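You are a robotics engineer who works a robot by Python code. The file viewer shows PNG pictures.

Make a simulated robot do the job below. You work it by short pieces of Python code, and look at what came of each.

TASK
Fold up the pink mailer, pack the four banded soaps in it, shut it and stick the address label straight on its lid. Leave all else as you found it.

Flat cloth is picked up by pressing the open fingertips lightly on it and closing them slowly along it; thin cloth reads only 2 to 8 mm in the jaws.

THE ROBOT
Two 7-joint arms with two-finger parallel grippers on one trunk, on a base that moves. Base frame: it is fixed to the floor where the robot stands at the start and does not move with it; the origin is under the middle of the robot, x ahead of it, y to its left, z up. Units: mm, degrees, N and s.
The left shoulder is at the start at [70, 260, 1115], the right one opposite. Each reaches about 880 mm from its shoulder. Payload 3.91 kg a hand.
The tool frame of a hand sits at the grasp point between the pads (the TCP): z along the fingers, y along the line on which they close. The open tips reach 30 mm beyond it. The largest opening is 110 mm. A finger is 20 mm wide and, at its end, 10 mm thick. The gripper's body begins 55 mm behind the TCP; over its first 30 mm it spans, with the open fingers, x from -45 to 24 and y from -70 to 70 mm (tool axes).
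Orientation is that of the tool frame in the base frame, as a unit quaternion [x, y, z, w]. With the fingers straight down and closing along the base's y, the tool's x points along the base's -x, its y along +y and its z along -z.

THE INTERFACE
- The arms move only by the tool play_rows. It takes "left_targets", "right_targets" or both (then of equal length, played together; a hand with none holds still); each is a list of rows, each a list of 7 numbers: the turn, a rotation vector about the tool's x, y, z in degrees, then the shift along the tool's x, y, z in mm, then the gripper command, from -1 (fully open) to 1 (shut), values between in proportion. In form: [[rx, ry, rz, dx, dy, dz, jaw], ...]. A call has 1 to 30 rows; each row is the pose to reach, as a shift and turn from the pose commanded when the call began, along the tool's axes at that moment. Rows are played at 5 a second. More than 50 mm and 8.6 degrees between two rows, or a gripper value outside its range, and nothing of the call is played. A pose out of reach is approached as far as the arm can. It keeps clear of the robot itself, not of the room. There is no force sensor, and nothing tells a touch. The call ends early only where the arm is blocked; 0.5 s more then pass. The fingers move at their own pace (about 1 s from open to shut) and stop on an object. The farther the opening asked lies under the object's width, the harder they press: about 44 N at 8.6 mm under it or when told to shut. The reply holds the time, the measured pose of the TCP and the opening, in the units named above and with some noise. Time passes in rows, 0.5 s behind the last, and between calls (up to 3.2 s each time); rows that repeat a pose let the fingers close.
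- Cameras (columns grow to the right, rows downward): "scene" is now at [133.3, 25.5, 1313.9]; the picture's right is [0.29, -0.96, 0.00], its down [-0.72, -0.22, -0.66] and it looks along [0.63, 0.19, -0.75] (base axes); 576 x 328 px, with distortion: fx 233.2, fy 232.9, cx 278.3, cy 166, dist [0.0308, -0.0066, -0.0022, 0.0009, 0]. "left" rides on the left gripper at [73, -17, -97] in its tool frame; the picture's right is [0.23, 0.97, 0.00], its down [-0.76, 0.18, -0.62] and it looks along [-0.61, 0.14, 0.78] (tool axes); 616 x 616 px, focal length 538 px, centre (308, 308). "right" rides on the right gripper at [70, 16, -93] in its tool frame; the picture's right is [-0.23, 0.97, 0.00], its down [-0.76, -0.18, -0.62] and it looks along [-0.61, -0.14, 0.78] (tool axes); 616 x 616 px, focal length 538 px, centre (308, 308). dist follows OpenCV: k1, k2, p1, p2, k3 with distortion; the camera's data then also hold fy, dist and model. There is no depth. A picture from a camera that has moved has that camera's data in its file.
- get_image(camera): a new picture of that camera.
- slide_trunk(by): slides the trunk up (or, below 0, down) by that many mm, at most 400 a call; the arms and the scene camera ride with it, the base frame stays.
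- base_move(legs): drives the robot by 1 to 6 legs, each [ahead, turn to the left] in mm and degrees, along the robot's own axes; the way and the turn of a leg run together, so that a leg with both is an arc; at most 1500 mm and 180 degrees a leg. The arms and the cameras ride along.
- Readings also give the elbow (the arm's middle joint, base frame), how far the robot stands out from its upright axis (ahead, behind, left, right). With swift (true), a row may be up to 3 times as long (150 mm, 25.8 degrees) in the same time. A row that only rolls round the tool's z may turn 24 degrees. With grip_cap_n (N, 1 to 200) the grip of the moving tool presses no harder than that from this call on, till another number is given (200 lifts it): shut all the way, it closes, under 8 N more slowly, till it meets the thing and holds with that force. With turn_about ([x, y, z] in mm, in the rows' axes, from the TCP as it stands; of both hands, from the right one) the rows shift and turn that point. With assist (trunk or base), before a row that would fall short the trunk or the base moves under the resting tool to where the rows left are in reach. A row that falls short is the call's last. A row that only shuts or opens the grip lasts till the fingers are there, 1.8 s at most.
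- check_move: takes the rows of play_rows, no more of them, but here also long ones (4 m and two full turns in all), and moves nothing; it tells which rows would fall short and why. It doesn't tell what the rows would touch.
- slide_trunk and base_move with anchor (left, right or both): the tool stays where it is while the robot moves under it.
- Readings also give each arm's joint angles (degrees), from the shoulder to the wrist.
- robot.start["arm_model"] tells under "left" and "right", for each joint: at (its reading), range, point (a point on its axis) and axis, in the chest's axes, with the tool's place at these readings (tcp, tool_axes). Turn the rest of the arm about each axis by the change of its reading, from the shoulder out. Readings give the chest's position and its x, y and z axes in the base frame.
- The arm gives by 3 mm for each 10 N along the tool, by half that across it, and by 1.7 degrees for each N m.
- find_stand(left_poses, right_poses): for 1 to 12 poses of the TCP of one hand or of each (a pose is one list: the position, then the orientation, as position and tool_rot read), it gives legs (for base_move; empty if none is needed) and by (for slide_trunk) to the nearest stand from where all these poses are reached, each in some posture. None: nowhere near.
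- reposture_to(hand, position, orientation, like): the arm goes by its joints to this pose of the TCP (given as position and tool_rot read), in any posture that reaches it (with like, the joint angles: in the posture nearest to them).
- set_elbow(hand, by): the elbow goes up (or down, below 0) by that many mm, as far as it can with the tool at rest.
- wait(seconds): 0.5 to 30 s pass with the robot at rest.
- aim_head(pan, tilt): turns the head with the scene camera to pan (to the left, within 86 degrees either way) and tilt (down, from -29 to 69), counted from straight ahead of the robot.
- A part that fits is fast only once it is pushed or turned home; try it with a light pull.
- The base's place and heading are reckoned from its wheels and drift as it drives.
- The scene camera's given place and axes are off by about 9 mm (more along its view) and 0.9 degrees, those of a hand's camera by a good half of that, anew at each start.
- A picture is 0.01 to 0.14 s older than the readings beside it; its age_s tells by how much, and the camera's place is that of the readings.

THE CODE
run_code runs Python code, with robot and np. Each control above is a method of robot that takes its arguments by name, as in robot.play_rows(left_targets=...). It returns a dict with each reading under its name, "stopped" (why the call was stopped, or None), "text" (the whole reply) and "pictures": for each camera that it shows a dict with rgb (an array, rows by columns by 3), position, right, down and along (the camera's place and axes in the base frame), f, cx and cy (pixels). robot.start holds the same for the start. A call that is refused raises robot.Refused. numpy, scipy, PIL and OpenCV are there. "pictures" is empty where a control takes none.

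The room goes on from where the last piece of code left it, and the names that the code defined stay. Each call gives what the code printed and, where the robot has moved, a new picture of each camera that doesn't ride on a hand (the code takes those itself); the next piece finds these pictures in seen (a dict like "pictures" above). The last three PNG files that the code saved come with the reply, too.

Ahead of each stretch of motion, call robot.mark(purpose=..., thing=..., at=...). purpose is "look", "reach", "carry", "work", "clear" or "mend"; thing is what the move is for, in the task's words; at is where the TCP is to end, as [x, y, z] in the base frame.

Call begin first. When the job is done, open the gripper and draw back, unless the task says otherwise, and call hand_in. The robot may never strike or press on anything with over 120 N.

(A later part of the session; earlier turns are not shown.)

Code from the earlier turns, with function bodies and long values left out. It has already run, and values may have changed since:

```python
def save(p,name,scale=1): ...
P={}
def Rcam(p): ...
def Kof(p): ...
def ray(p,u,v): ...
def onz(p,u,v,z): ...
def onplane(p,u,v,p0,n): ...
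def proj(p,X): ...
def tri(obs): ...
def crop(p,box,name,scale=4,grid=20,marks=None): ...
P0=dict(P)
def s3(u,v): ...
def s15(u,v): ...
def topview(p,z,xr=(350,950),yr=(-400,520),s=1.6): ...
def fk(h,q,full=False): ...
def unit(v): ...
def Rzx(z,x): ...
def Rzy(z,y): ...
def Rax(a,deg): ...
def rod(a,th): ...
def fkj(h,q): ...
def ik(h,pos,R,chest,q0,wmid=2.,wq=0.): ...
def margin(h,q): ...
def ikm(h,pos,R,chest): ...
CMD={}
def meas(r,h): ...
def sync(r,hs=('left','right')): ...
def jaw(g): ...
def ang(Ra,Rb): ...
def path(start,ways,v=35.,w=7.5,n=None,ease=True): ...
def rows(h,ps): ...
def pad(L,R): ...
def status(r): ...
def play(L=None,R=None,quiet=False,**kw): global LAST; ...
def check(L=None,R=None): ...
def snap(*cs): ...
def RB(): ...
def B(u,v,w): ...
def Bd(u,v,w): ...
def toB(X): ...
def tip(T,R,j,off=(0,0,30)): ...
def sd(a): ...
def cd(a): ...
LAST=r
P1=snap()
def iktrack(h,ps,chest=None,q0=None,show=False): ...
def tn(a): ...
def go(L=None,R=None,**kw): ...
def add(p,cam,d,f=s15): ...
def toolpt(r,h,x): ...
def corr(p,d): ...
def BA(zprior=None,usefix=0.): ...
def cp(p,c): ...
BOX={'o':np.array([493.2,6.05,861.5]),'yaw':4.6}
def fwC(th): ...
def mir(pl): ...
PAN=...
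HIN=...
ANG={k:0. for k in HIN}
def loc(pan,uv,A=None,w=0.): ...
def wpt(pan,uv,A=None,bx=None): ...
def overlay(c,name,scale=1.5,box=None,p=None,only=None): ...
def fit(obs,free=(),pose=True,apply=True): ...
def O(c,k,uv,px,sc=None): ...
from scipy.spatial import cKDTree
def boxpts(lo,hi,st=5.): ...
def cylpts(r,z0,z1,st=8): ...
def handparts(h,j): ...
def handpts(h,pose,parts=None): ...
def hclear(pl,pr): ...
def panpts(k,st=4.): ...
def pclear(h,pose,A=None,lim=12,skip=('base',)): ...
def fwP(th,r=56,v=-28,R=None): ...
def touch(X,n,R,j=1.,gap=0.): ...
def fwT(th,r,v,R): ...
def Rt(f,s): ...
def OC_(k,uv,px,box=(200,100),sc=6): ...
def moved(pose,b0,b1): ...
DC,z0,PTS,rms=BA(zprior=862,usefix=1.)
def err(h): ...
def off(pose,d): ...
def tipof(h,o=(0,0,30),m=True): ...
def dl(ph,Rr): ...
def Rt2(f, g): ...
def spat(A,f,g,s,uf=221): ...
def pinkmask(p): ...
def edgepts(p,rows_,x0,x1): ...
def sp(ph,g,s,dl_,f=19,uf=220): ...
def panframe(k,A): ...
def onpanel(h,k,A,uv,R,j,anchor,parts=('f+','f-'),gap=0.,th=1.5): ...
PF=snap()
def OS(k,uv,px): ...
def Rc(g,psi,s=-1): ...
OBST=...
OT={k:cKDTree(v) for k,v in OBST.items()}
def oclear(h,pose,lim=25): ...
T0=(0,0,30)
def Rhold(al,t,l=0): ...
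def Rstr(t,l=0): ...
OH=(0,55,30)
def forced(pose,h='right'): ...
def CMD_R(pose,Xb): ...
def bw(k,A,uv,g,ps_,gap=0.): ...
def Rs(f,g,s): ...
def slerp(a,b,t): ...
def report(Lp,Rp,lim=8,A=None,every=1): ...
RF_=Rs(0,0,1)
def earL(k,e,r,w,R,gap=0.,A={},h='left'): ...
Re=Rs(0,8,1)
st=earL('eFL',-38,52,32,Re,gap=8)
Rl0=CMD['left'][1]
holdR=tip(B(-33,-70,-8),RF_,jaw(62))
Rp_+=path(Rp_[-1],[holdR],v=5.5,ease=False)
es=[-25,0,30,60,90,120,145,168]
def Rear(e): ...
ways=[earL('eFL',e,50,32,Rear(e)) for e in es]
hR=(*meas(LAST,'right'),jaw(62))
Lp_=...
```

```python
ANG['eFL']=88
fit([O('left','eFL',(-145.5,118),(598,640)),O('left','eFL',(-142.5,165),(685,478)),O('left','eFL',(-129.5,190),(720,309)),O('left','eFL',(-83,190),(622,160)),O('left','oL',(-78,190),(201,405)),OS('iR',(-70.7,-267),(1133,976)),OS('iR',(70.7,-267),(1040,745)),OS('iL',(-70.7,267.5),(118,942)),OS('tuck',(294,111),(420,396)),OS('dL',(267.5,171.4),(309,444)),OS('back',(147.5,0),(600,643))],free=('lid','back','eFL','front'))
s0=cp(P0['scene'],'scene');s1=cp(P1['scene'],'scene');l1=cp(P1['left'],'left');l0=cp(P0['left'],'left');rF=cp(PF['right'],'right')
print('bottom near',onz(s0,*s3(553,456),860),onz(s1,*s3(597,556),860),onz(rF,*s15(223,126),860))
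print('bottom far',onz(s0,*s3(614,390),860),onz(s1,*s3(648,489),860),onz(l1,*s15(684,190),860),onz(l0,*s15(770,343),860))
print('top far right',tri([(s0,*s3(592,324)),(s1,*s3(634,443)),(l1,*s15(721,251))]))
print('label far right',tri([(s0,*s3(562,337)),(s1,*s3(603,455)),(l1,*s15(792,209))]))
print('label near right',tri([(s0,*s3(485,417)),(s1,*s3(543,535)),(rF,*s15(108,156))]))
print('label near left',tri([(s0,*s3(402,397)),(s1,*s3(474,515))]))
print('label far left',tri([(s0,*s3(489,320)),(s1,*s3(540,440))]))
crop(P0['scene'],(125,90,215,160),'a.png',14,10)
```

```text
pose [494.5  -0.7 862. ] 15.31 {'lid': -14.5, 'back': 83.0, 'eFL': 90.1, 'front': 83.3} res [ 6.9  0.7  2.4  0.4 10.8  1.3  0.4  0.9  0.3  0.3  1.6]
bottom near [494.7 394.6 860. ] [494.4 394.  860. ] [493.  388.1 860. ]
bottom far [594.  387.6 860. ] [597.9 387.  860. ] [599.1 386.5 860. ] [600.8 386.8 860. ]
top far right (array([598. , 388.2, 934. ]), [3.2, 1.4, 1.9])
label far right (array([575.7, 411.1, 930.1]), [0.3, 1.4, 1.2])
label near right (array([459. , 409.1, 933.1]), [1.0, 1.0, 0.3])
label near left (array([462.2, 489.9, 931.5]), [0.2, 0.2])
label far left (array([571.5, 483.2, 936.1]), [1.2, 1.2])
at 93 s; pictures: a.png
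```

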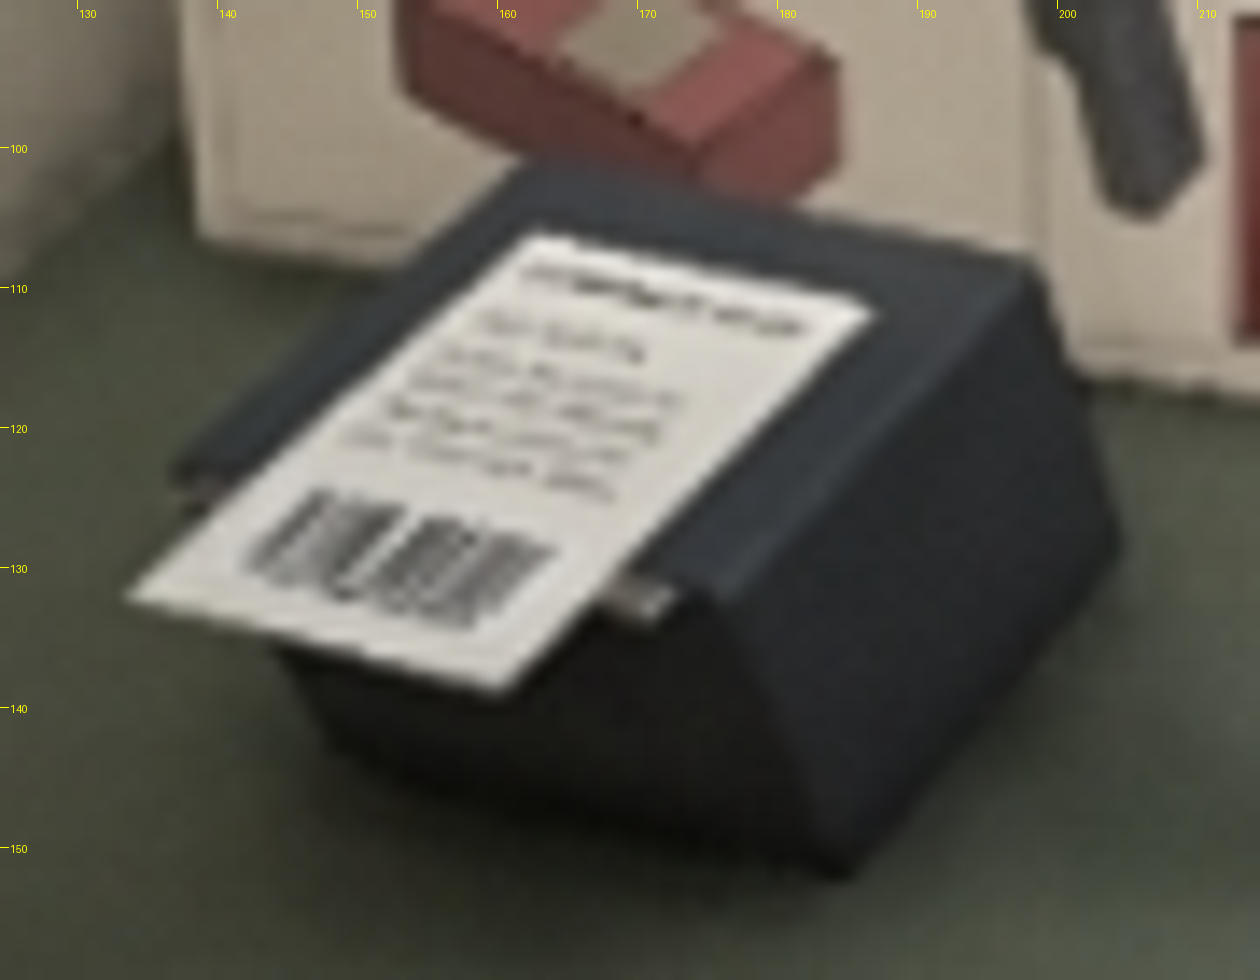

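```python
OBST['disp']=np.vstack([boxpts((493,386,860),(601,515,934),6),boxpts((457,407,929),(493,492,933),5)]);OT['disp']=cKDTree(OBST['disp'])
ANG['eBL']=-30
plan=[(-30,58,0,52,8),(-15,54,0,50,0),(10,52,4,48,0),(40,50,10,42,0),(70,50,18,34,0),(100,50,24,28,0),(130,50,29,24,0),(152,50,31,22,0),(170,50,32,22,0)]
ways=[earL('eBL',e,r,30,Rs(f,g,1),gap=gp) for e,r,f,g,gp in plan]
ways.append(earL('eBL',171,50,30,Rs(32,22,1),A={'back':ANG['back']-6}))
hR=(*meas(LAST,'right'),jaw(62))
appr=[tip(B(35,200,42),Rs(0,34,1),1.),tip(B(112,203,40),Rs(0,48,1),1.)]
ikr=iktrack('left',appr+ways)
for e,wv,q in zip([-30,-30]+[p[0] for p in plan]+[171],appr+ways,ikr): print(e,toB(wv[0]+wv[1]@T0),q[1],pclear('left',wv,{'eBL':e},lim=12),oclear('left',wv),hclear(wv,hR))
```

```text
-30 [ 35. 200.  42.] 0.0 {} {} (189.4, 'body', 'body')
-30 [112. 203.  40.] 0.0 {} {'body/disp': 16.8} (226.0, 'f+', 'body')
-30 [138.1 152.5  22.9] 0.0 {'f+/eBL': 7.3, 'f-/eBL': 7.3, 'body/dL': 5.1} {} (199.9, 'body', 'body')
-15 [114.4 165.2  25.8] 0.0 {'f+/eBL': 1.5, 'f-/eBL': 1.5} {} (198.6, 'body', 'body')
10 [ 87.9 171.8  29.1] 0.0 {'f+/eBL': 1.8, 'f-/eBL': 5.3} {} (190.2, 'f+', 'body')
40 [ 61.9 166.   32.3] 0.0 {'f+/eBL': 1.5, 'f-/eBL': 8.0} {} (168.4, 'body', 'body')
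70 [ 40.1 147.5  35. ] 0.0 {'f+/eBL': 2.7, 'f-/eBL': 10.2} {} (134.5, 'body', 'body')
100 [ 31.5 120.4  36.1] 0.0 {'f+/eBL': 2.0, 'f-/eBL': 10.1} {} (96.0, 'body', 'body')
130 [36.5 95.2 35.4] 0.0 {'f+/eBL': 2.4, 'f-/eBL': 7.1} {} (62.9, 'body', 'body')
152 [49.5 78.9 33.8] 0.0 {'f+/eBL': 2.3, 'f-/eBL': 4.4, 'body/eFL': 9.6} {} (42.5, 'body', 'body')
170 [64.  70.5 32. ] 0.0 {'f+/back': 10.7, 'f+/eBL': 2.6, 'f-/back': 8.6, 'f-/eBL': 1.7, 'body/eFL': 9.4} {} (33.8, 'body', 'body')
171 [68.5 70.1 33.1] 0.0 {'f+/back': 6.7, 'f+/eBL': 0.9, 'f-/back': 4.5, 'f-/eBL': 0.5, 'body/eFL': 11.9} {} (33.5, 'body', 'body')
at 93 s; pictures: none, as the robot has not moved
```

```python
appr=[tip(B(30,198,42),Rs(0,34,1),1.),tip(B(112,204,42),Rs(0,46,1),1.),tip(B(138,178,32),Rs(0,51,1),1.)]
Lp_=path(CMD['left'],appr+ways[1:],v=19,w=7)
report(Lp_[:13],None,lim=6)
robot.mark(purpose='work',thing='pink mailer back left ear',at=Lp_[-1][0].tolist())
if go(Lp_,None):
    ANG['eBL']=168;snap('left');overlay('left','a.png')
    back_=[earL('eBL',e,r,30,Rs(f,g,1),gap=gp) for e,r,f,g,gp in((150,50,31,22,0),(120,50,28,25,0),(92,50,24,30,0),(80,50,24,34,10))]
    Lp_=path(CMD['left'],back_+[tip(B(-20,195,55),Rs(22,38,1),1.)],v=20)
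    robot.mark(purpose='clear',thing='pink mailer back left ear',at=Lp_[-1][0].tolist())
    go(Lp_,None)
    ANG['eBL']=88;PQ=snap();overlay('left','b.png');overlay('scene','c.png',5,(200,50,460,290))
```

```text
11  {'L': {'f+/eBL': 5.4}}
12  {'L': {'body/disp': 14.6}}
rows 13 0
every row is in reach
left at [521.6  92.3 919. ] err [-3.2  0.4  0.3] aerr 0.4 gap 0.2 q [  86.   22. -113.  116.  -50.  -49.    0.]
right at [481.5 -73.8 892.3] err [0.3 0.5 8.3] aerr 0.3 gap 62.1 q [  90.    8. -114.   96.  -66.   -2.  -19.]
chest [-2.1, -0.1, 1265.1] t 98.4 stopped None
every row is in reach
left at [408.4 197.4 937.8] err [-1.9 -0.1 -1.1] aerr 0.5 gap 0.2 q [  76.   60. -111.  137.  -19.  -37.  -39.]
right at [481.5 -73.8 892.2] err [0.3 0.5 8.2] aerr 0.2 gap 62.1 q [  91.    8. -115.   96.  -65.   -2.  -19.]
chest [-1.3, 0.3, 1262.5] t 101.2 stopped None
at 101 s; pictures: scene, a.png, b.png, c.png
```

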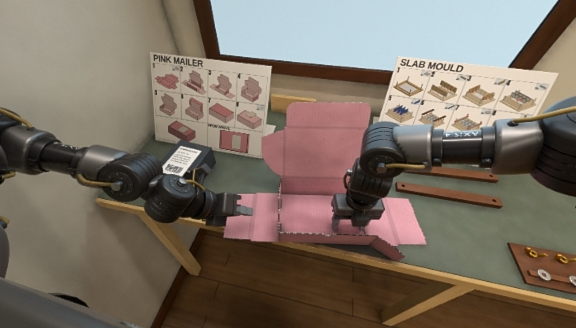

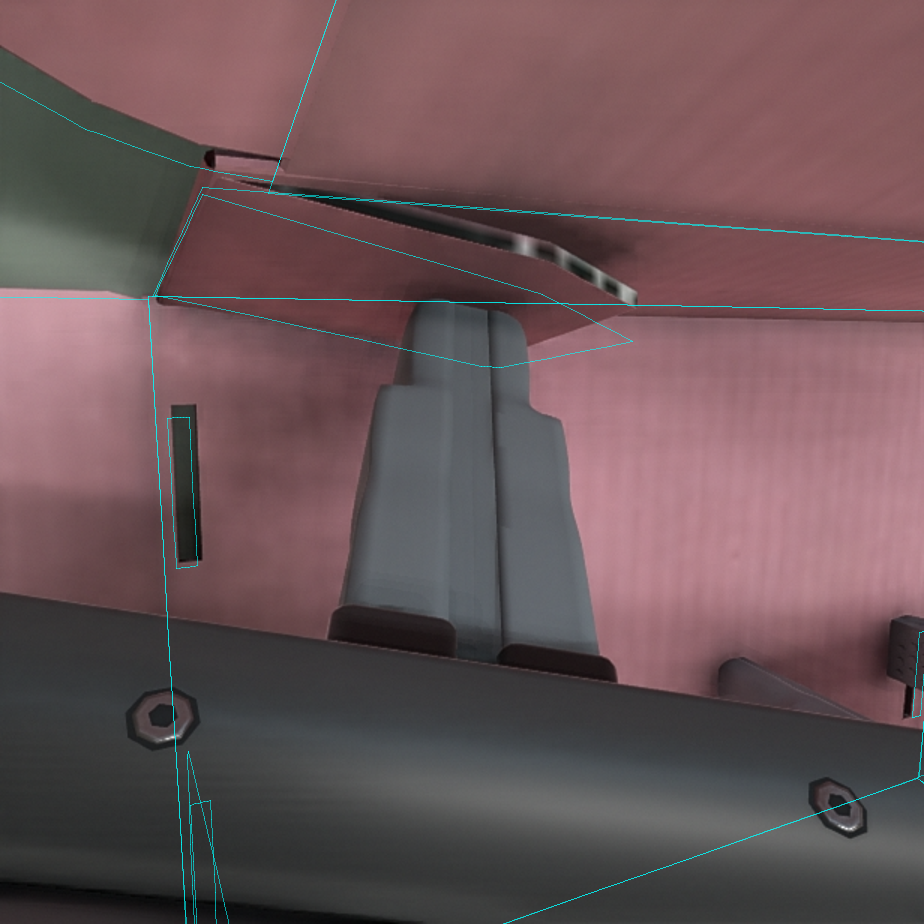

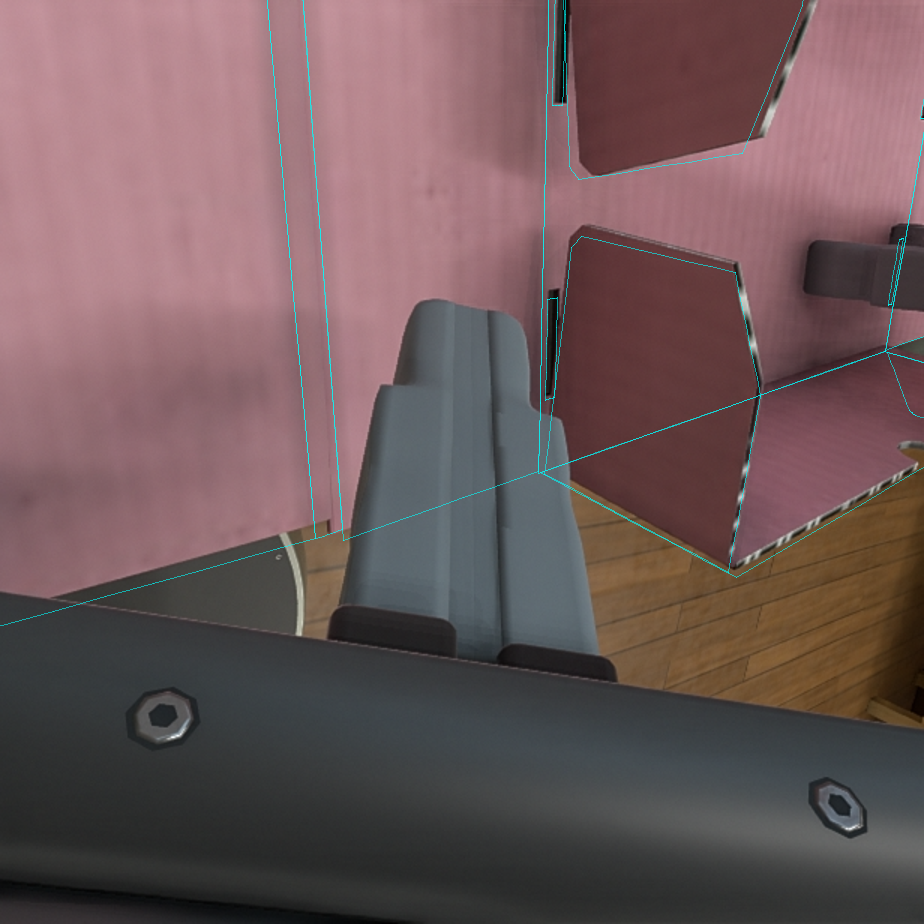

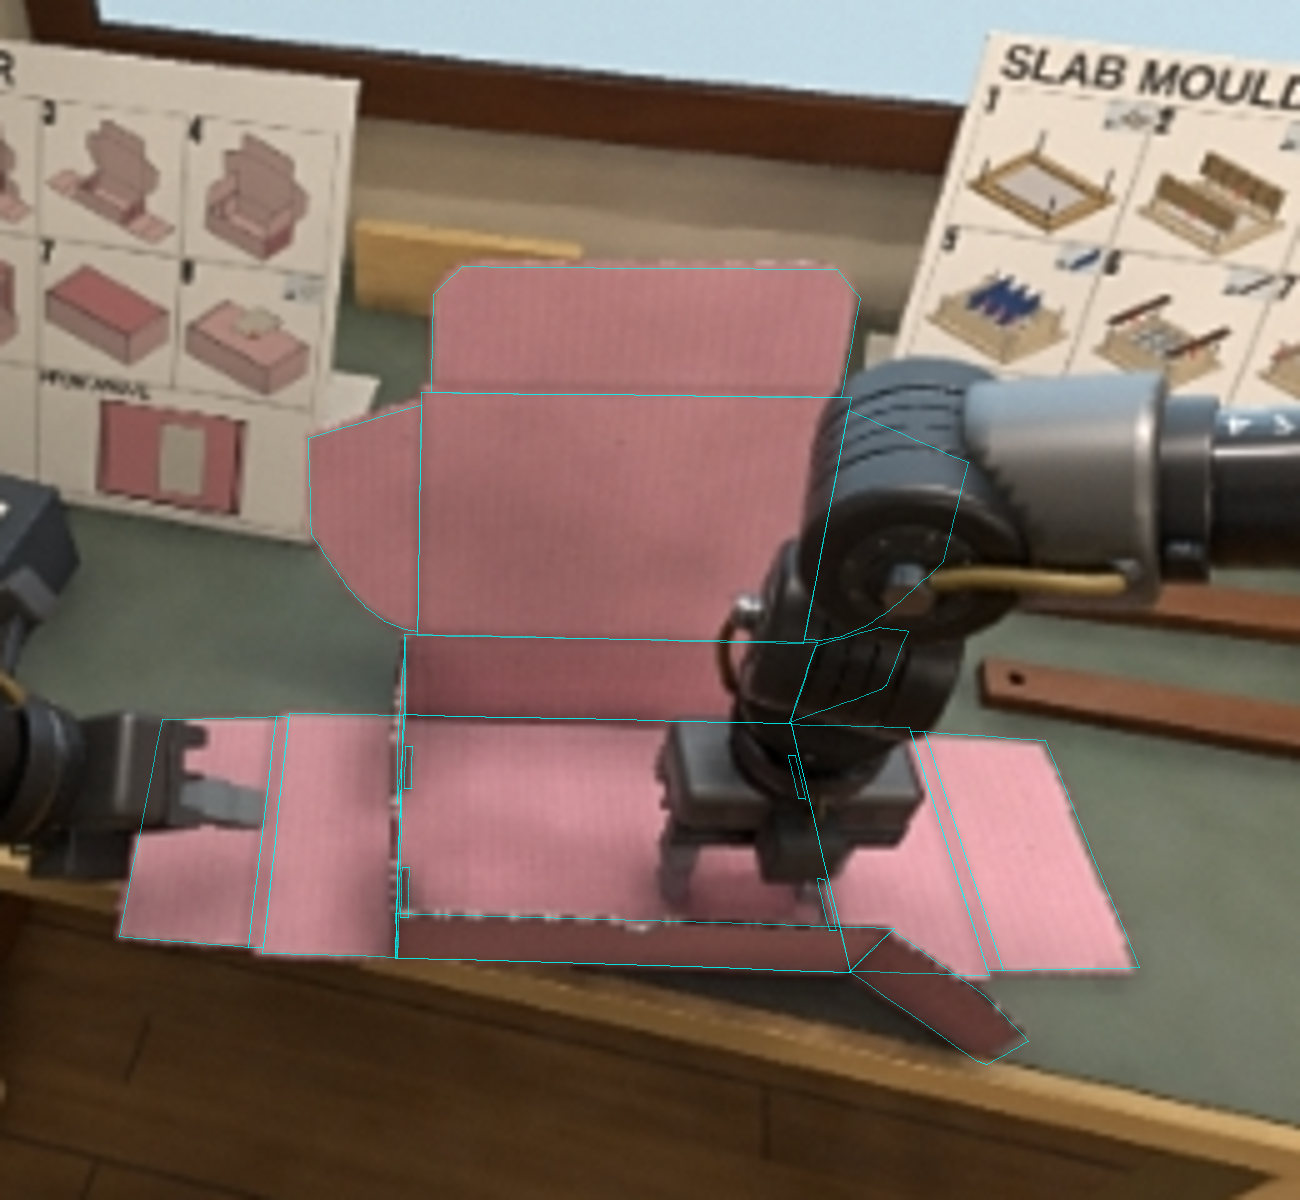

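```python
import inspect
print(BOX); print(ANG); print(PAN); print(HIN)
print(CMD)
snap('scene','left','right')
for c in ['scene','left','right']: save(P[c],c) if False else None
```

```text
{'o': array([494.5,  -0.7, 862. ]), 'yaw': np.float64(15.310060052175954)}
{'front': np.float64(83.34474977735385), 'back': np.float64(82.956801533185), 'lid': np.float64(-14.5213901980974), 'tuck': 0.0, 'eFL': np.float64(90.05713007534358), 'eBL': 88, 'oL': 0.0, 'tL': 0.0, 'iL': 0.0, 'dL': 0.0, 'eFR': -38, 'eBR': -25, 'oR': 0.0, 'tR': 0.0, 'iR': 0.0, 'dR': 22}
{'base': [(-78.6, 119.2), (78.6, 119.2), (78.6, -119.2), (-78.6, -119.2)], 'front': [(-78.6, 118.4), (-148, 118.4), (-148, -118.4), (-78.6, -118.4)], 'back': [(78.6, 118.4), (148, 118.4), (148, -118.4), (78.6, -118.4)], 'eFL': [(-80, 118), (-80, 187), (-83, 190.5), (-130, 190.7), (-143, 165), (-145.5, 118)], 'eBL': [(80, 118), (80, 187), (83, 190.5), (130, 190.5), (142.5, 165), (145.5, 118)], 'oL': [(-78, 119.2), (-78, 190), (78, 190), (78, 119.2)], 'tL': [(-75, 190), (-75, 198), (75, 198), (75, 190)], 'iL': [(-75, 198), (-70.7, 268.3), (70.7, 268.3), (75, 198)], 'lid': [(147.5, 111), (294, 111), (294, -111), (147.5, -111)], 'dL': [(150, 111), (151.6, 120), (156.4, 130), (165.5, 141), (177.5, 151), (193.6, 161), (211.5, 171.4), (267.5, 171.4), (287, 111)], 'tuck': [(294, 106), (345, 106), (359, 92), (359, -92), (345, -106), (294, -106)], 'eFR': [(-80, -118), (-80, -187), (-83, -190.5), (-130, -190.7), (-143, -165), (-145.5, -118)], 'eBR': [(80, -118), (80, -187), (83, -190.5), (130, -190.5), (142.5, -165), (145.5, -118)], 'oR': [(-78, -119.2), (-78, -190), (78, -190), (78, -119.2)], 'tR': [(-75, -190), (-75, -198), (75, -198), (75, -190)], 'iR': [(-75, -198), (-70.7, -268.3), (70.7, -268.3), (75, -198)], 'dR': [(150, -111), (151.6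, -120), (156.4, -130), (165.5, -141), (177.5, -151), (193.6, -161), (211.5, -171.4), (267.5, -171.4), (287, -111)]}
{'front': ('base', (-78.6, 0), (0, 1)), 'back': ('base', (78.6, 0), (0, -1)), 'lid': ('back', (147.5, 0), (0, -1)), 'tuck': ('lid', (294, 0), (0, -1)), 'eFL': ('front', (0, 118), (1, 0)), 'eBL': ('back', (0, 118), (1, 0)), 'oL': ('base', (0, 119.2), (1, 0)), 'tL': ('oL', (0, 190), (1, 0)), 'iL': ('tL', (0, 198), (1, 0)), 'dL': ('lid', (0, 111), (1, 0)), 'eFR': ('front', (0, -118), (-1, 0)), 'eBR': ('back', (0, -118), (-1, 0)), 'oR': ('base', (0, -119.2), (-1, 0)), 'tR': ('oR', (0, -190), (-1, 0)), 'iR': ('tR', (0, -198), (-1, 0)), 'dR': ('lid', (0, -111), (-1, 0))}
{'left': (array([410.3, 197.5, 938.9]), array([[ 0.9, -0. ,  0.4],
       [ 0.2, -0.8, -0.5],
       [ 0.4,  0.6, -0.7]]), 1.0), 'right': (array([481.2, -74.3, 884. ]), array([[ 1. ,  0.3,  0. ],
       [ 0.3, -1. ,  0. ],
       [ 0. ,  0. , -1. ]]), -0.1272727272727272)}
at 101 s; pictures: none, as the robot has not moved
```

```python
save(P['scene'],'scene.png',3)
overlay('left','left.png',1.5)
overlay('right','right.png',1.5)
```

```text
at 101 s; pictures: scene.png, left.png, right.png
```

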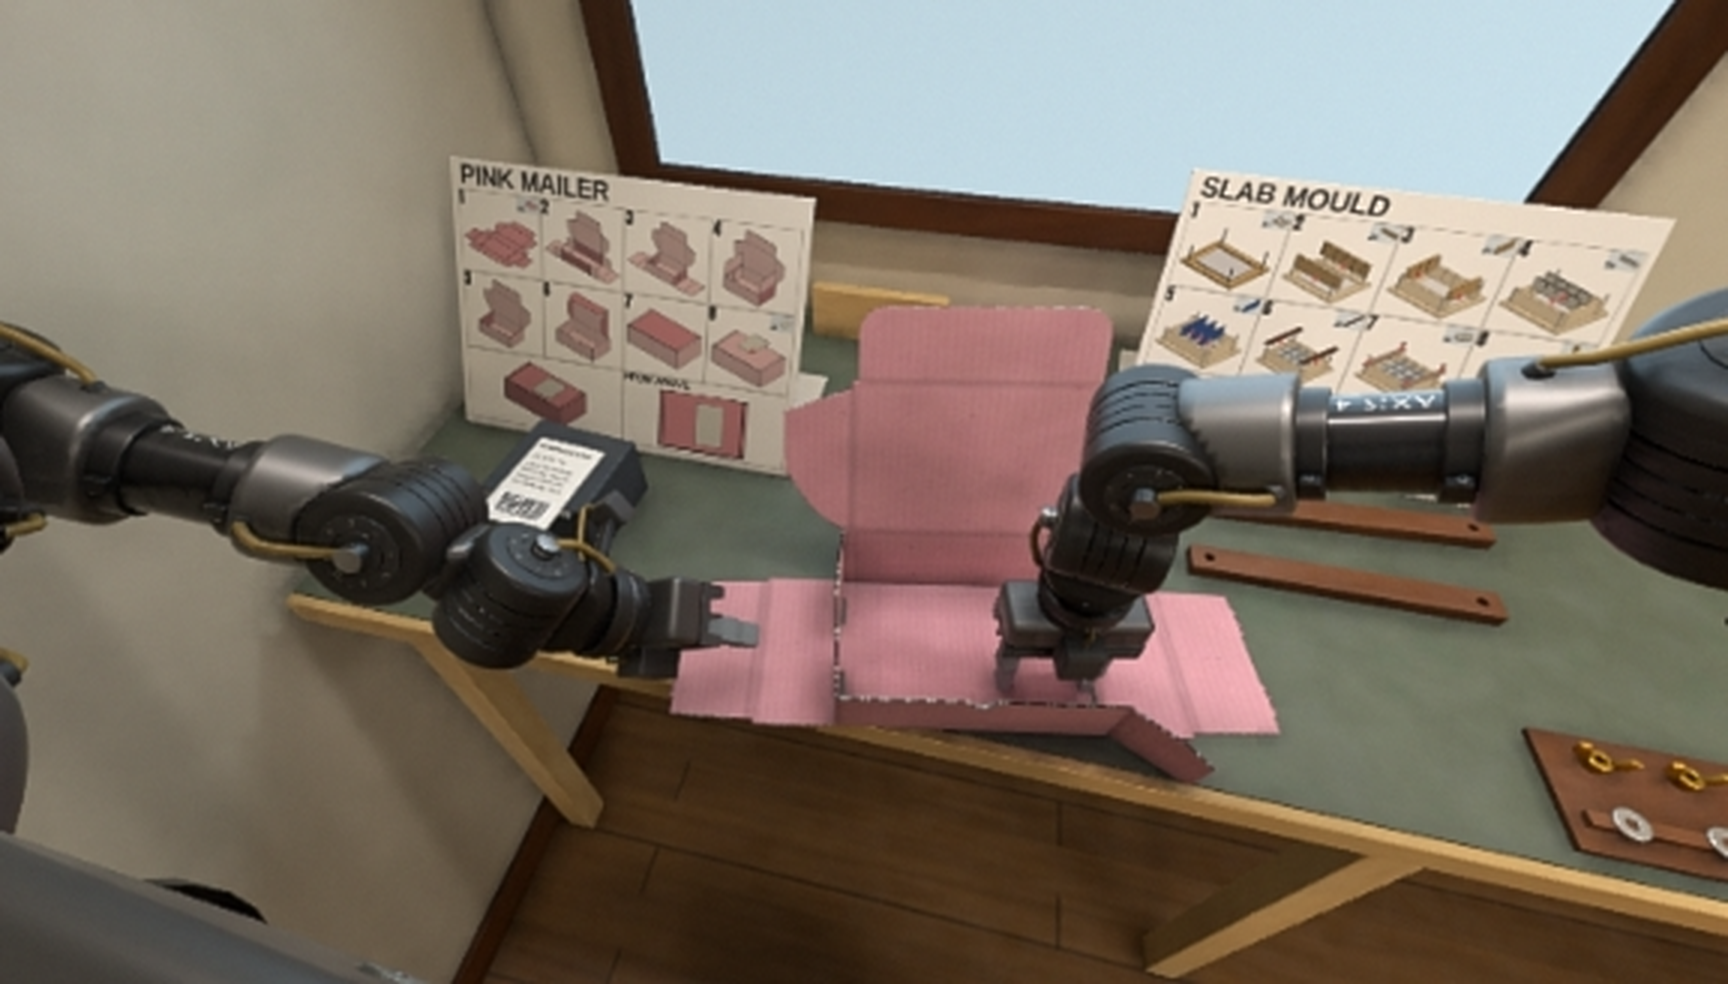

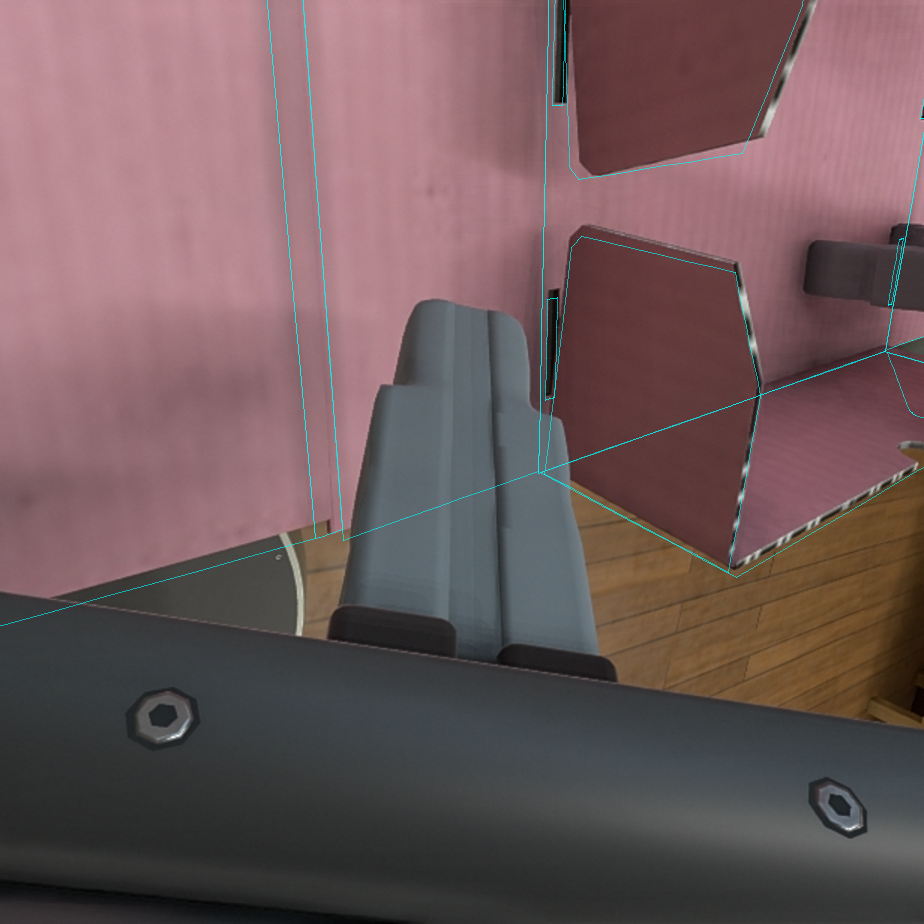

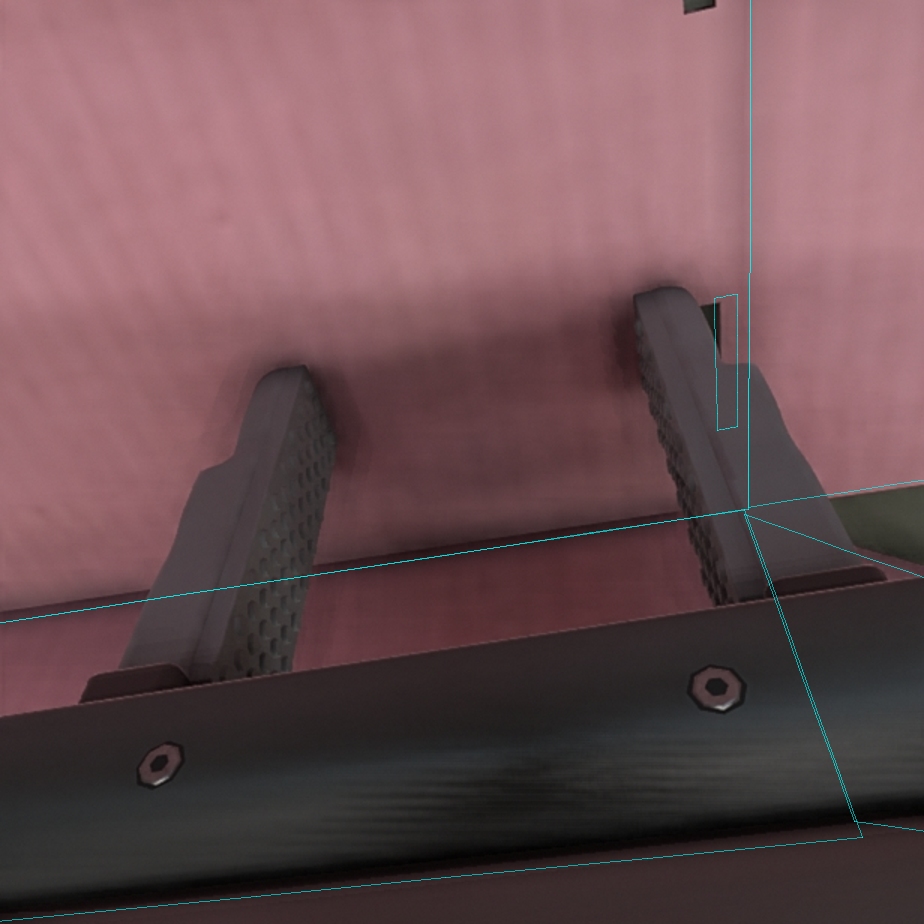

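```python
import cv2
from PIL import Image
def enh(p,box,name,scale=3,sig=25,gain=5,grid=20):
    x0,y0,x1,y1=box
    g=p['rgb'].astype(np.float32).mean(2)
    g=cv2.GaussianBlur(g,(0,0),0.8)
    b=cv2.GaussianBlur(g,(0,0),sig)
    e=np.clip(128+gain*(g-b),0,255).astype(np.uint8)
    q=dict(p); q['rgb']=np.dstack([e]*3)
    crop(q,box,name,scale,grid)
enh(P['left'],(140,0,440,400),'a.png',3,gain=7)
enh(P['right'],(380,0,616,400),'b.png',3,gain=7)
print(DC)
```

```text
{'left': array([ 0.6, -2.3,  2.3, -0. , -0. ,  0. ]), 'right': array([ -1.9,  -3.4, -14.9,   0. ,  -0.4,   0.2]), 'scene': array([13.3,  1.1,  4.3,  0. , -0.3,  0.2])}
at 101 s; pictures: a.png, b.png
```

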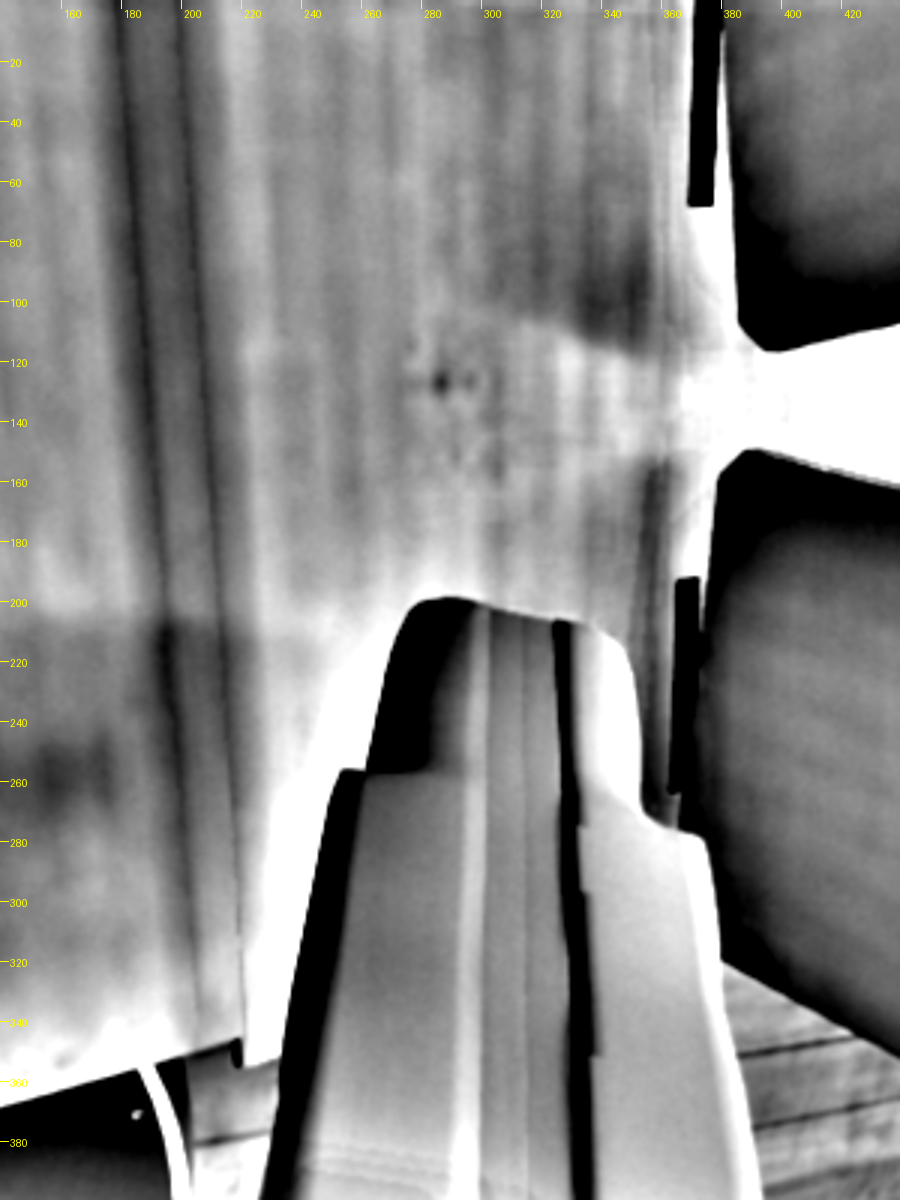

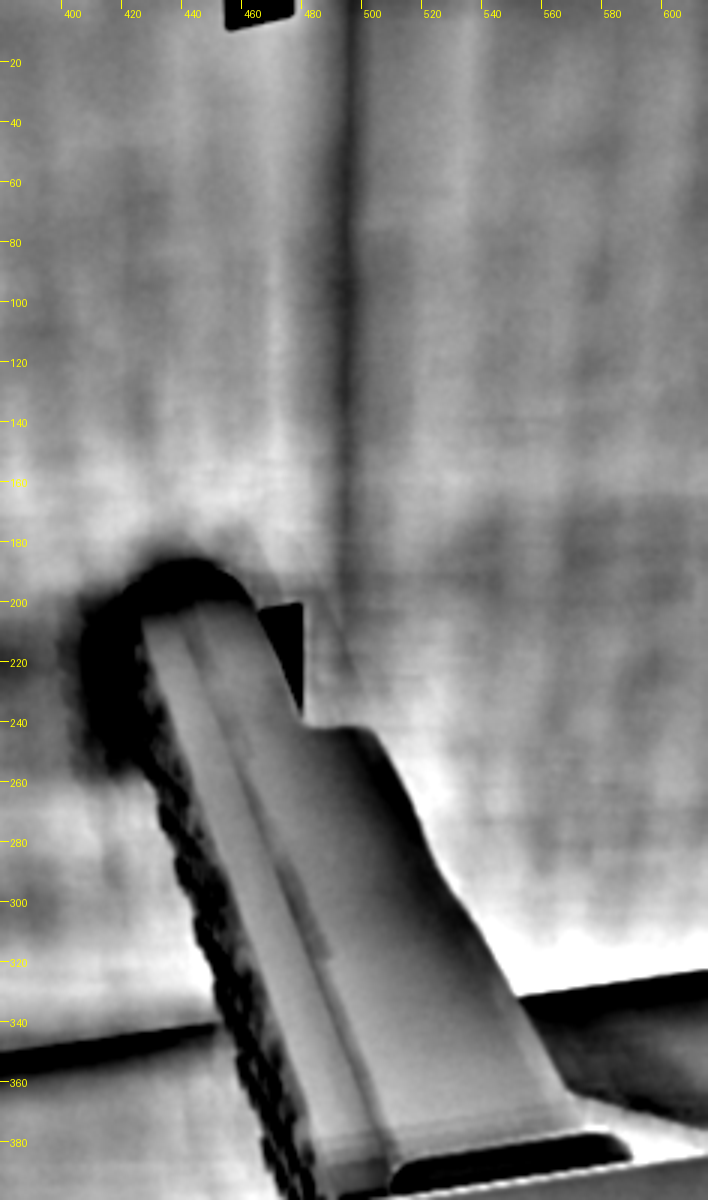

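```python
np.set_printoptions(precision=1,suppress=True)
pl=cp(P['left'],'left'); pr=cp(P['right'],'right')
for nm,p,pts in [('L top crease2',pl,[(180.5,20),(187,120),(196,220),(203,320)]),('L top crease1',pl,[(200.5,20),(208,120),(214,220),(219,320)]),('L hinge',pl,[(357,100),(357,170),(356,230)]),('L slot',pl,[(369,68),(377.5,68),(365,192),(373,192),(362.5,264)]),('L notch',pl,[(220,346),(220.5,355),(140,368)]),
   ('R hinge',pr,[(496,10),(495,100),(495,200)]),('R slot',pr,[(455,10),(478,5),(480.5,200)])]:
    print(nm,[toB(onz(p,u,v,862)) for u,v in pts])
```

```text
L top crease2 [array([ 37.2, 197.7,   0. ]), array([  9.1, 198.5,   0. ]), array([-22.8, 198.5,   0. ]), array([-59.1, 199.3,   0. ])]
L top crease1 [array([ 37.7, 190.9,   0. ]), array([  8.8, 190.9,   0. ]), array([-23.8, 191.6,   0. ]), array([-60.9, 192.7,   0. ])]
L hinge [array([ 14.3, 122.8,   0. ]), array([-12.9, 122.1,   0. ]), array([-38.2, 122. ,   0. ])]
L slot [array([ 26.1, 116.3,   0. ]), array([ 26.2, 111.4,   0. ]), array([-22.5, 117. ,   0. ]), array([-23., 112.,   0.]), array([-54.4, 117.5,   0. ])]
L notch [array([-71.3, 193.2,   0. ]), array([-75. , 193.3,   0. ]), array([-69.7, 224.6,   0. ])]
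R hinge [array([  19.5, -118.3,    0. ]), array([  -0. , -118.1,    0. ]), array([ -27.1, -118.1,    0. ])]
R slot [array([  21.4, -109.5,    0. ]), array([  21.3, -114.5,    0. ]), array([ -26.2, -114.3,    0. ])]
at 101 s; pictures: none, as the robot has not moved
```

```python
BOX['o']=B(-0.3,2.0,0); BOX['yaw']=14.3
def setside():
    h,t1,t2,e=120.2,189.6,196.9,267.0
    for s,S in((1,'L'),(-1,'R')):
        PAN['o'+S]=[(-78,s*h),(-78,s*t1),(78,s*t1),(78,s*h)]
        PAN['t'+S]=[(-75,s*t1),(-75,s*t2),(75,s*t2),(75,s*t1)]
        PAN['i'+S]=[(-75,s*t2),(-70.7,s*e),(70.7,s*e),(75,s*t2)]
        HIN['o'+S]=('base',(0,s*h),(s,0)); HIN['t'+S]=('o'+S,(0,s*t1),(s,0)); HIN['i'+S]=('t'+S,(0,s*t2),(s,0))
    PAN['base']=[(-78.6,h),(78.6,h),(78.6,-h),(-78.6,-h)]
setside()
ps=cp(P['scene'],'scene')
def tedge(y): return np.array([407.3-0.0798*y,y,860.])
mk=[tuple(proj(ps,tedge(y))) for y in range(-200,500,50)]
mk+= [tuple(proj(ps,B(u,v,0))) for u,v in [(-70.7,267),(-78,189.6),(-78,120.2),(78,189.6)]]
crop(P['scene'],(150,180,360,280),'a.png',7,20,marks=mk)
for y in (150,200,250,300,350): print(toB(tedge(y)))
print(OBST if 'OBST' in globals() else None)
for k in (0,):
    hp=handpts('left',(np.zeros(3),np.eye(3),1.0))
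    if isinstance(hp,dict):
        for a,b in hp.items(): print(a,np.min(b,0),np.max(b,0))
    else: print(type(hp),np.shape(hp))
```

```text
Traceback (most recent call last):
  File "code75", line 15, in <module>
    crop(P['scene'],(150,180,360,280),'a.png',7,20,marks=mk)
    ~~~~^^^^^^^^^^^^^^^^^^^^^^^^^^^^^^^^^^^^^^^^^^^^^^^^^^^^
  File "code2", line 38, in crop
    for u,v in marks:
        ^^^
ValueError: not enough values to unpack (expected 2, got 1)
at 101 s; pictures: none, as the robot has not moved
```

```python
def pj(p,X): return tuple(np.ravel(proj(p,X))[:2])
mk=[pj(ps,tedge(y)) for y in range(-200,500,50)]
mk+= [pj(ps,B(u,v,0)) for u,v in [(-70.7,267),(-78,189.6),(-78,120.2),(78,189.6)]]
crop(P['scene'],(150,180,360,280),'a.png',7,20,marks=mk)
for y in (150,200,250,300,350): print(toB(tedge(y)))
print(OBST if 'OBST' in globals() else None)
hp=handpts('left',(np.zeros(3),np.eye(3),1.0))
if isinstance(hp,dict):
    for a,b in hp.items(): print(a,np.min(b,0),np.max(b,0))
else: print(type(hp),np.shape(hp))
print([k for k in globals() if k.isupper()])
```

```text
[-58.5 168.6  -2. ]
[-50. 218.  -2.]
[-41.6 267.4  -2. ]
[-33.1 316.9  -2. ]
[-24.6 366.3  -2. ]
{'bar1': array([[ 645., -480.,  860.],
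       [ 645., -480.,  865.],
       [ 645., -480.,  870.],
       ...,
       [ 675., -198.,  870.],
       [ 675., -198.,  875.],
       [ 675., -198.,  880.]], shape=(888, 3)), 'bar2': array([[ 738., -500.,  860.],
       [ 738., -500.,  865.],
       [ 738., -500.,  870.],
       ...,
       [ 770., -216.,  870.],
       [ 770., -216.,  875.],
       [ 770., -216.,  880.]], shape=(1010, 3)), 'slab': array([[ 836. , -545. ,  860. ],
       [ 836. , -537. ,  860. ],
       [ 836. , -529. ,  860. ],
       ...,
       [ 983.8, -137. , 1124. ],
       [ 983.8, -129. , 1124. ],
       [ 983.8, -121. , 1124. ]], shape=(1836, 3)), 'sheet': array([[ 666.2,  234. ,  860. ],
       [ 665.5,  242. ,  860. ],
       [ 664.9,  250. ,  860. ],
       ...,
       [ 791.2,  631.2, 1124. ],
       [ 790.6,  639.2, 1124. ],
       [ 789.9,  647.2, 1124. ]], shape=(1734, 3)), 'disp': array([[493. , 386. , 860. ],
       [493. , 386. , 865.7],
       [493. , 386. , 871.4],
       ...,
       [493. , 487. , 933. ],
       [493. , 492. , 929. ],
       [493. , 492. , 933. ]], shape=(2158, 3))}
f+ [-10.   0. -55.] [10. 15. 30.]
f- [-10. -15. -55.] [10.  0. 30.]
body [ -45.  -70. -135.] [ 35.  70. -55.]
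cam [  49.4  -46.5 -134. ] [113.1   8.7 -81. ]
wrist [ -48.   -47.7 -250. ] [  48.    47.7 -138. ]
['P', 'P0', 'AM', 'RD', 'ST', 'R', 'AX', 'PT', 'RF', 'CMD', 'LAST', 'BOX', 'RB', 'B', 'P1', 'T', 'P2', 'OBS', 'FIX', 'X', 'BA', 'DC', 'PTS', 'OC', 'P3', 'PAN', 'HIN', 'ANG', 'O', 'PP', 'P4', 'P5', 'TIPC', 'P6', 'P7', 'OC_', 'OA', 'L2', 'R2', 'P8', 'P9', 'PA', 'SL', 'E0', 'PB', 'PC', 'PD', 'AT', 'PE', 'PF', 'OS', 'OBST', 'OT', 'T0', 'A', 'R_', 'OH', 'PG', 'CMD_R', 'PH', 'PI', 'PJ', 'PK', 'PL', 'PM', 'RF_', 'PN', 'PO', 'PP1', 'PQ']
at 101 s; pictures: a.png
```

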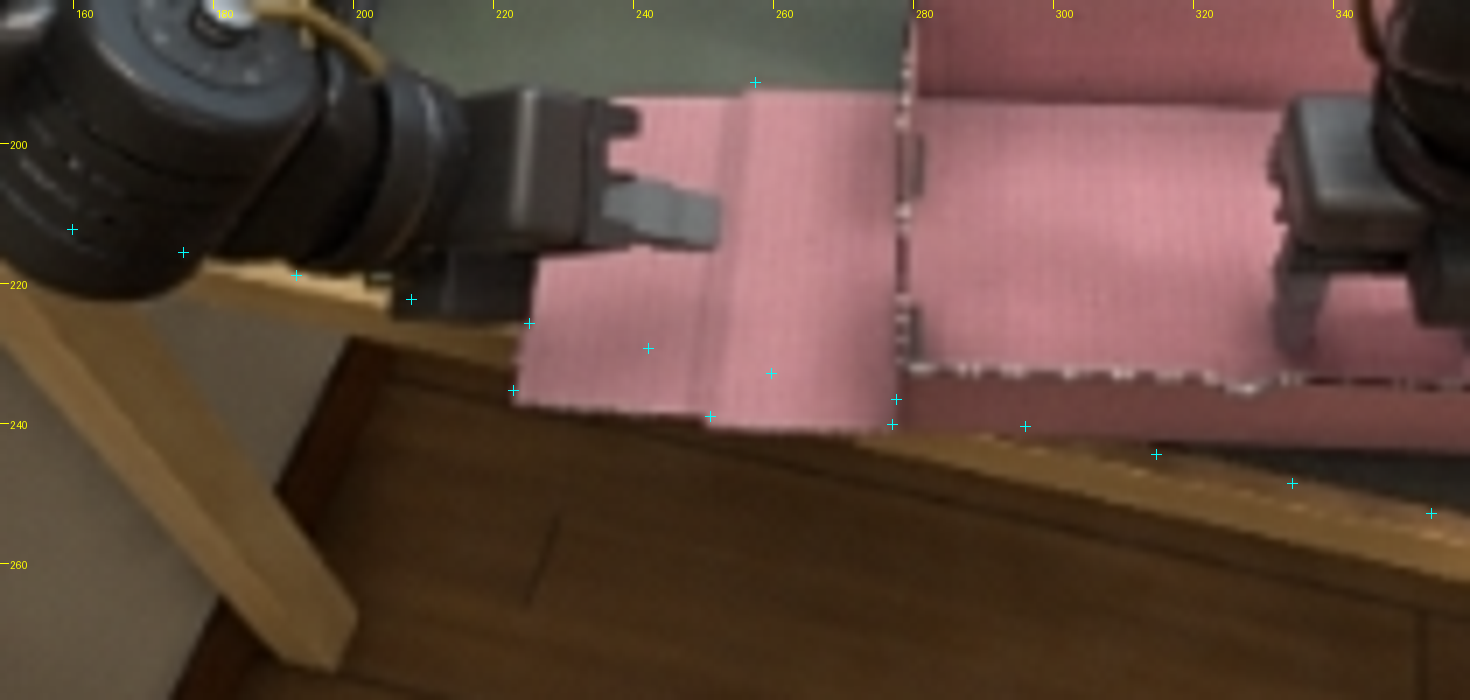

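```python
from scipy.optimize import minimize
print(RB().T@Rs(0,55,1)); print(RB().T@Rs(20,50,1))
def side_pose(kind,u,v,w,f,g,gap,s=1):
    # kind: 'c' tip centre, 'Bb' back corner of inner finger, 'A' pad corner of outer finger ; s=+1 left side, -1 right side
    o={'c':(0,0,30),'Bb':(0,s*(gap/2+10),30),'A':(0,-s*gap/2,30)}[kind]
    return tip(B(u,s*v,w),Rs(f,g,s),jaw(gap),off=o)
def flap_pts(x,H=120.2):
    th,a,b=x; p0=np.array([H,-1.]); d=lambda t:np.array([cd(t),sd(t)])
    p1=p0+69.4*d(th); p2=p1+7.3*d(th+a); p3=p2+70*d(th+a+b); return p0,p1,p2,p3
def sdist(x,q):
    ps_=flap_pts(x); best=None
    for i in range(3):
        a,b=ps_[i],ps_[i+1]; L=np.linalg.norm(b-a); t=(b-a)/L; n_=np.array([t[1],-t[0]]); sp=np.clip((q-a)@t,0,L); dd=q-(a+sp*t); D=np.linalg.norm(dd)
        if best is None or D<best[0]-1e-9: best=(D,np.sign(dd@n_)*D-1,i,sp)
    return best[1:]
def simflap(poses,s=1,x0=(0,0,0),pw=2.0,show=True):
    x=np.array(x0,float); out=[]; prev=None
    for pz in poses:
        for t in ([1] if prev is None else [.25,.5,.75,1]):
            pos=pz[0] if prev is None else prev[0]*(1-t)+pz[0]*t; Rm=pz[1] if prev is None else slerp(prev[1],pz[1],t); j=pz[2] if prev is None else prev[2]*(1-t)+pz[2]*t
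            gp=(1-j)*55
            Q={nm:(toB(pos+Rm@np.array(o))[1:]*np.array([s,1])) for nm,o in dict(Bb=(0,s*(gp/2+10),30),Bp=(0,s*gp/2,30),Ap=(0,-s*gp/2,30),Ap2=(0,-s*gp/2,5)).items()}
            def E(y):
                e_=sum(abs(a)**pw for a in y/57.3)
                for q in Q.values():
                    e_+=2.0*min(0,sdist(y,q)[0])**2
                ps_=flap_pts(y); yv=(Q['Bb']-Q['Bp'])/10; zv=np.array([yv[1],-yv[0]])
                if (ps_[3]-Q['Bb'])@zv>0 and y.sum()<60: e_+=2.0*min(0,(ps_[3]-Q['Bb'])@yv-1)**2
                return e_+0.5*max(0,y[0]-92)**2
            x=minimize(E,x,method='Nelder-Mead',options=dict(xatol=.05,fatol=1e-5,initial_simplex=np.vstack([x,x+3*np.eye(3)]))).x
        prev=pz; out.append(x.copy())
        if show: print(np.round(x),'end',np.round(flap_pts(x)[3]),{k:(np.round(q).tolist(),round(float(sdist(x,q)[0]),1),sdist(x,q)[1],round(float(sdist(x,q)[2]))) for k,q in Q.items() if sdist(x,q)[0]<2})
    return out
wl=[side_pose('Bb',-64,250,-20,20,50,0),side_pose('Bb',-62,246,10,20,51,0),side_pose('Bb',-55,228,48,16,54,4),side_pose('Bb',-43,196,74,10,56,20),
    side_pose('Bb',-32,160,86,5,57,38),side_pose('Bb',-26,124,91,2,57,50),side_pose('A',-25,123,40,0,56,58)]
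pth=[wl[0]]+path(wl[0],wl[1:],v=22,w=6)
_=simflap(pth)
```

```text
[[ 1.  -0.   0. ]
 [ 0.  -0.6 -0.8]
 [ 0.   0.8 -0.6]]
[[ 0.9 -0.3  0.2]
 [-0.  -0.6 -0.8]
 [ 0.3  0.7 -0.6]]
[0. 0. 0.] end [267.  -1.] {}
[1. 1. 1.] end [267.   3.] {}
[6. 3. 3.] end [265.  21.] {}
[11.  6.  6.] end [260.  41.] {}
[17.  9.  8.] end [251.  61.] {'Bb': ([231.0, 44.0], 1.8, 2, 44)}
[26. 11.  9.] end [237.  84.] {'Bb': ([216.0, 60.0], -0.0, 2, 39)}
[36. 15. 11.] end [214. 107.] {'Bb': ([197.0, 74.0], -0.0, 2, 32)}
[48. 17. 13.] end [184. 126.] {'Bb': ([176.0, 82.0], -0.0, 2, 25)}
[61. 19. 14.] end [149. 137.] {'Bb': ([154.0, 87.0], -0.0, 2, 20)}
[73. 24. 18.] end [109. 136.] {'Bb': ([132.0, 90.0], -0.0, 2, 18), 'Bp': ([138.0, 81.0], 1.4, 2, 9)}
[88. 22. 14.] end [ 82. 134.] {'Bb': ([111.0, 92.0], -0.0, 2, 20), 'Bp': ([116.0, 84.0], -0.0, 2, 10)}
[79. 43. 36.] end [64. 99.] {'Bp': ([97.0, 87.0], -0.0, 2, 34), 'Ap': ([129.0, 40.0], -0.0, 0, 42)}
[87. 37. 31.] end [ 55. 103.] {'Bp': ([91.0, 88.0], -0.0, 2, 32), 'Ap': ([123.0, 40.0], -0.0, 0, 41)}
at 101 s; pictures: none, as the robot has not moved
```

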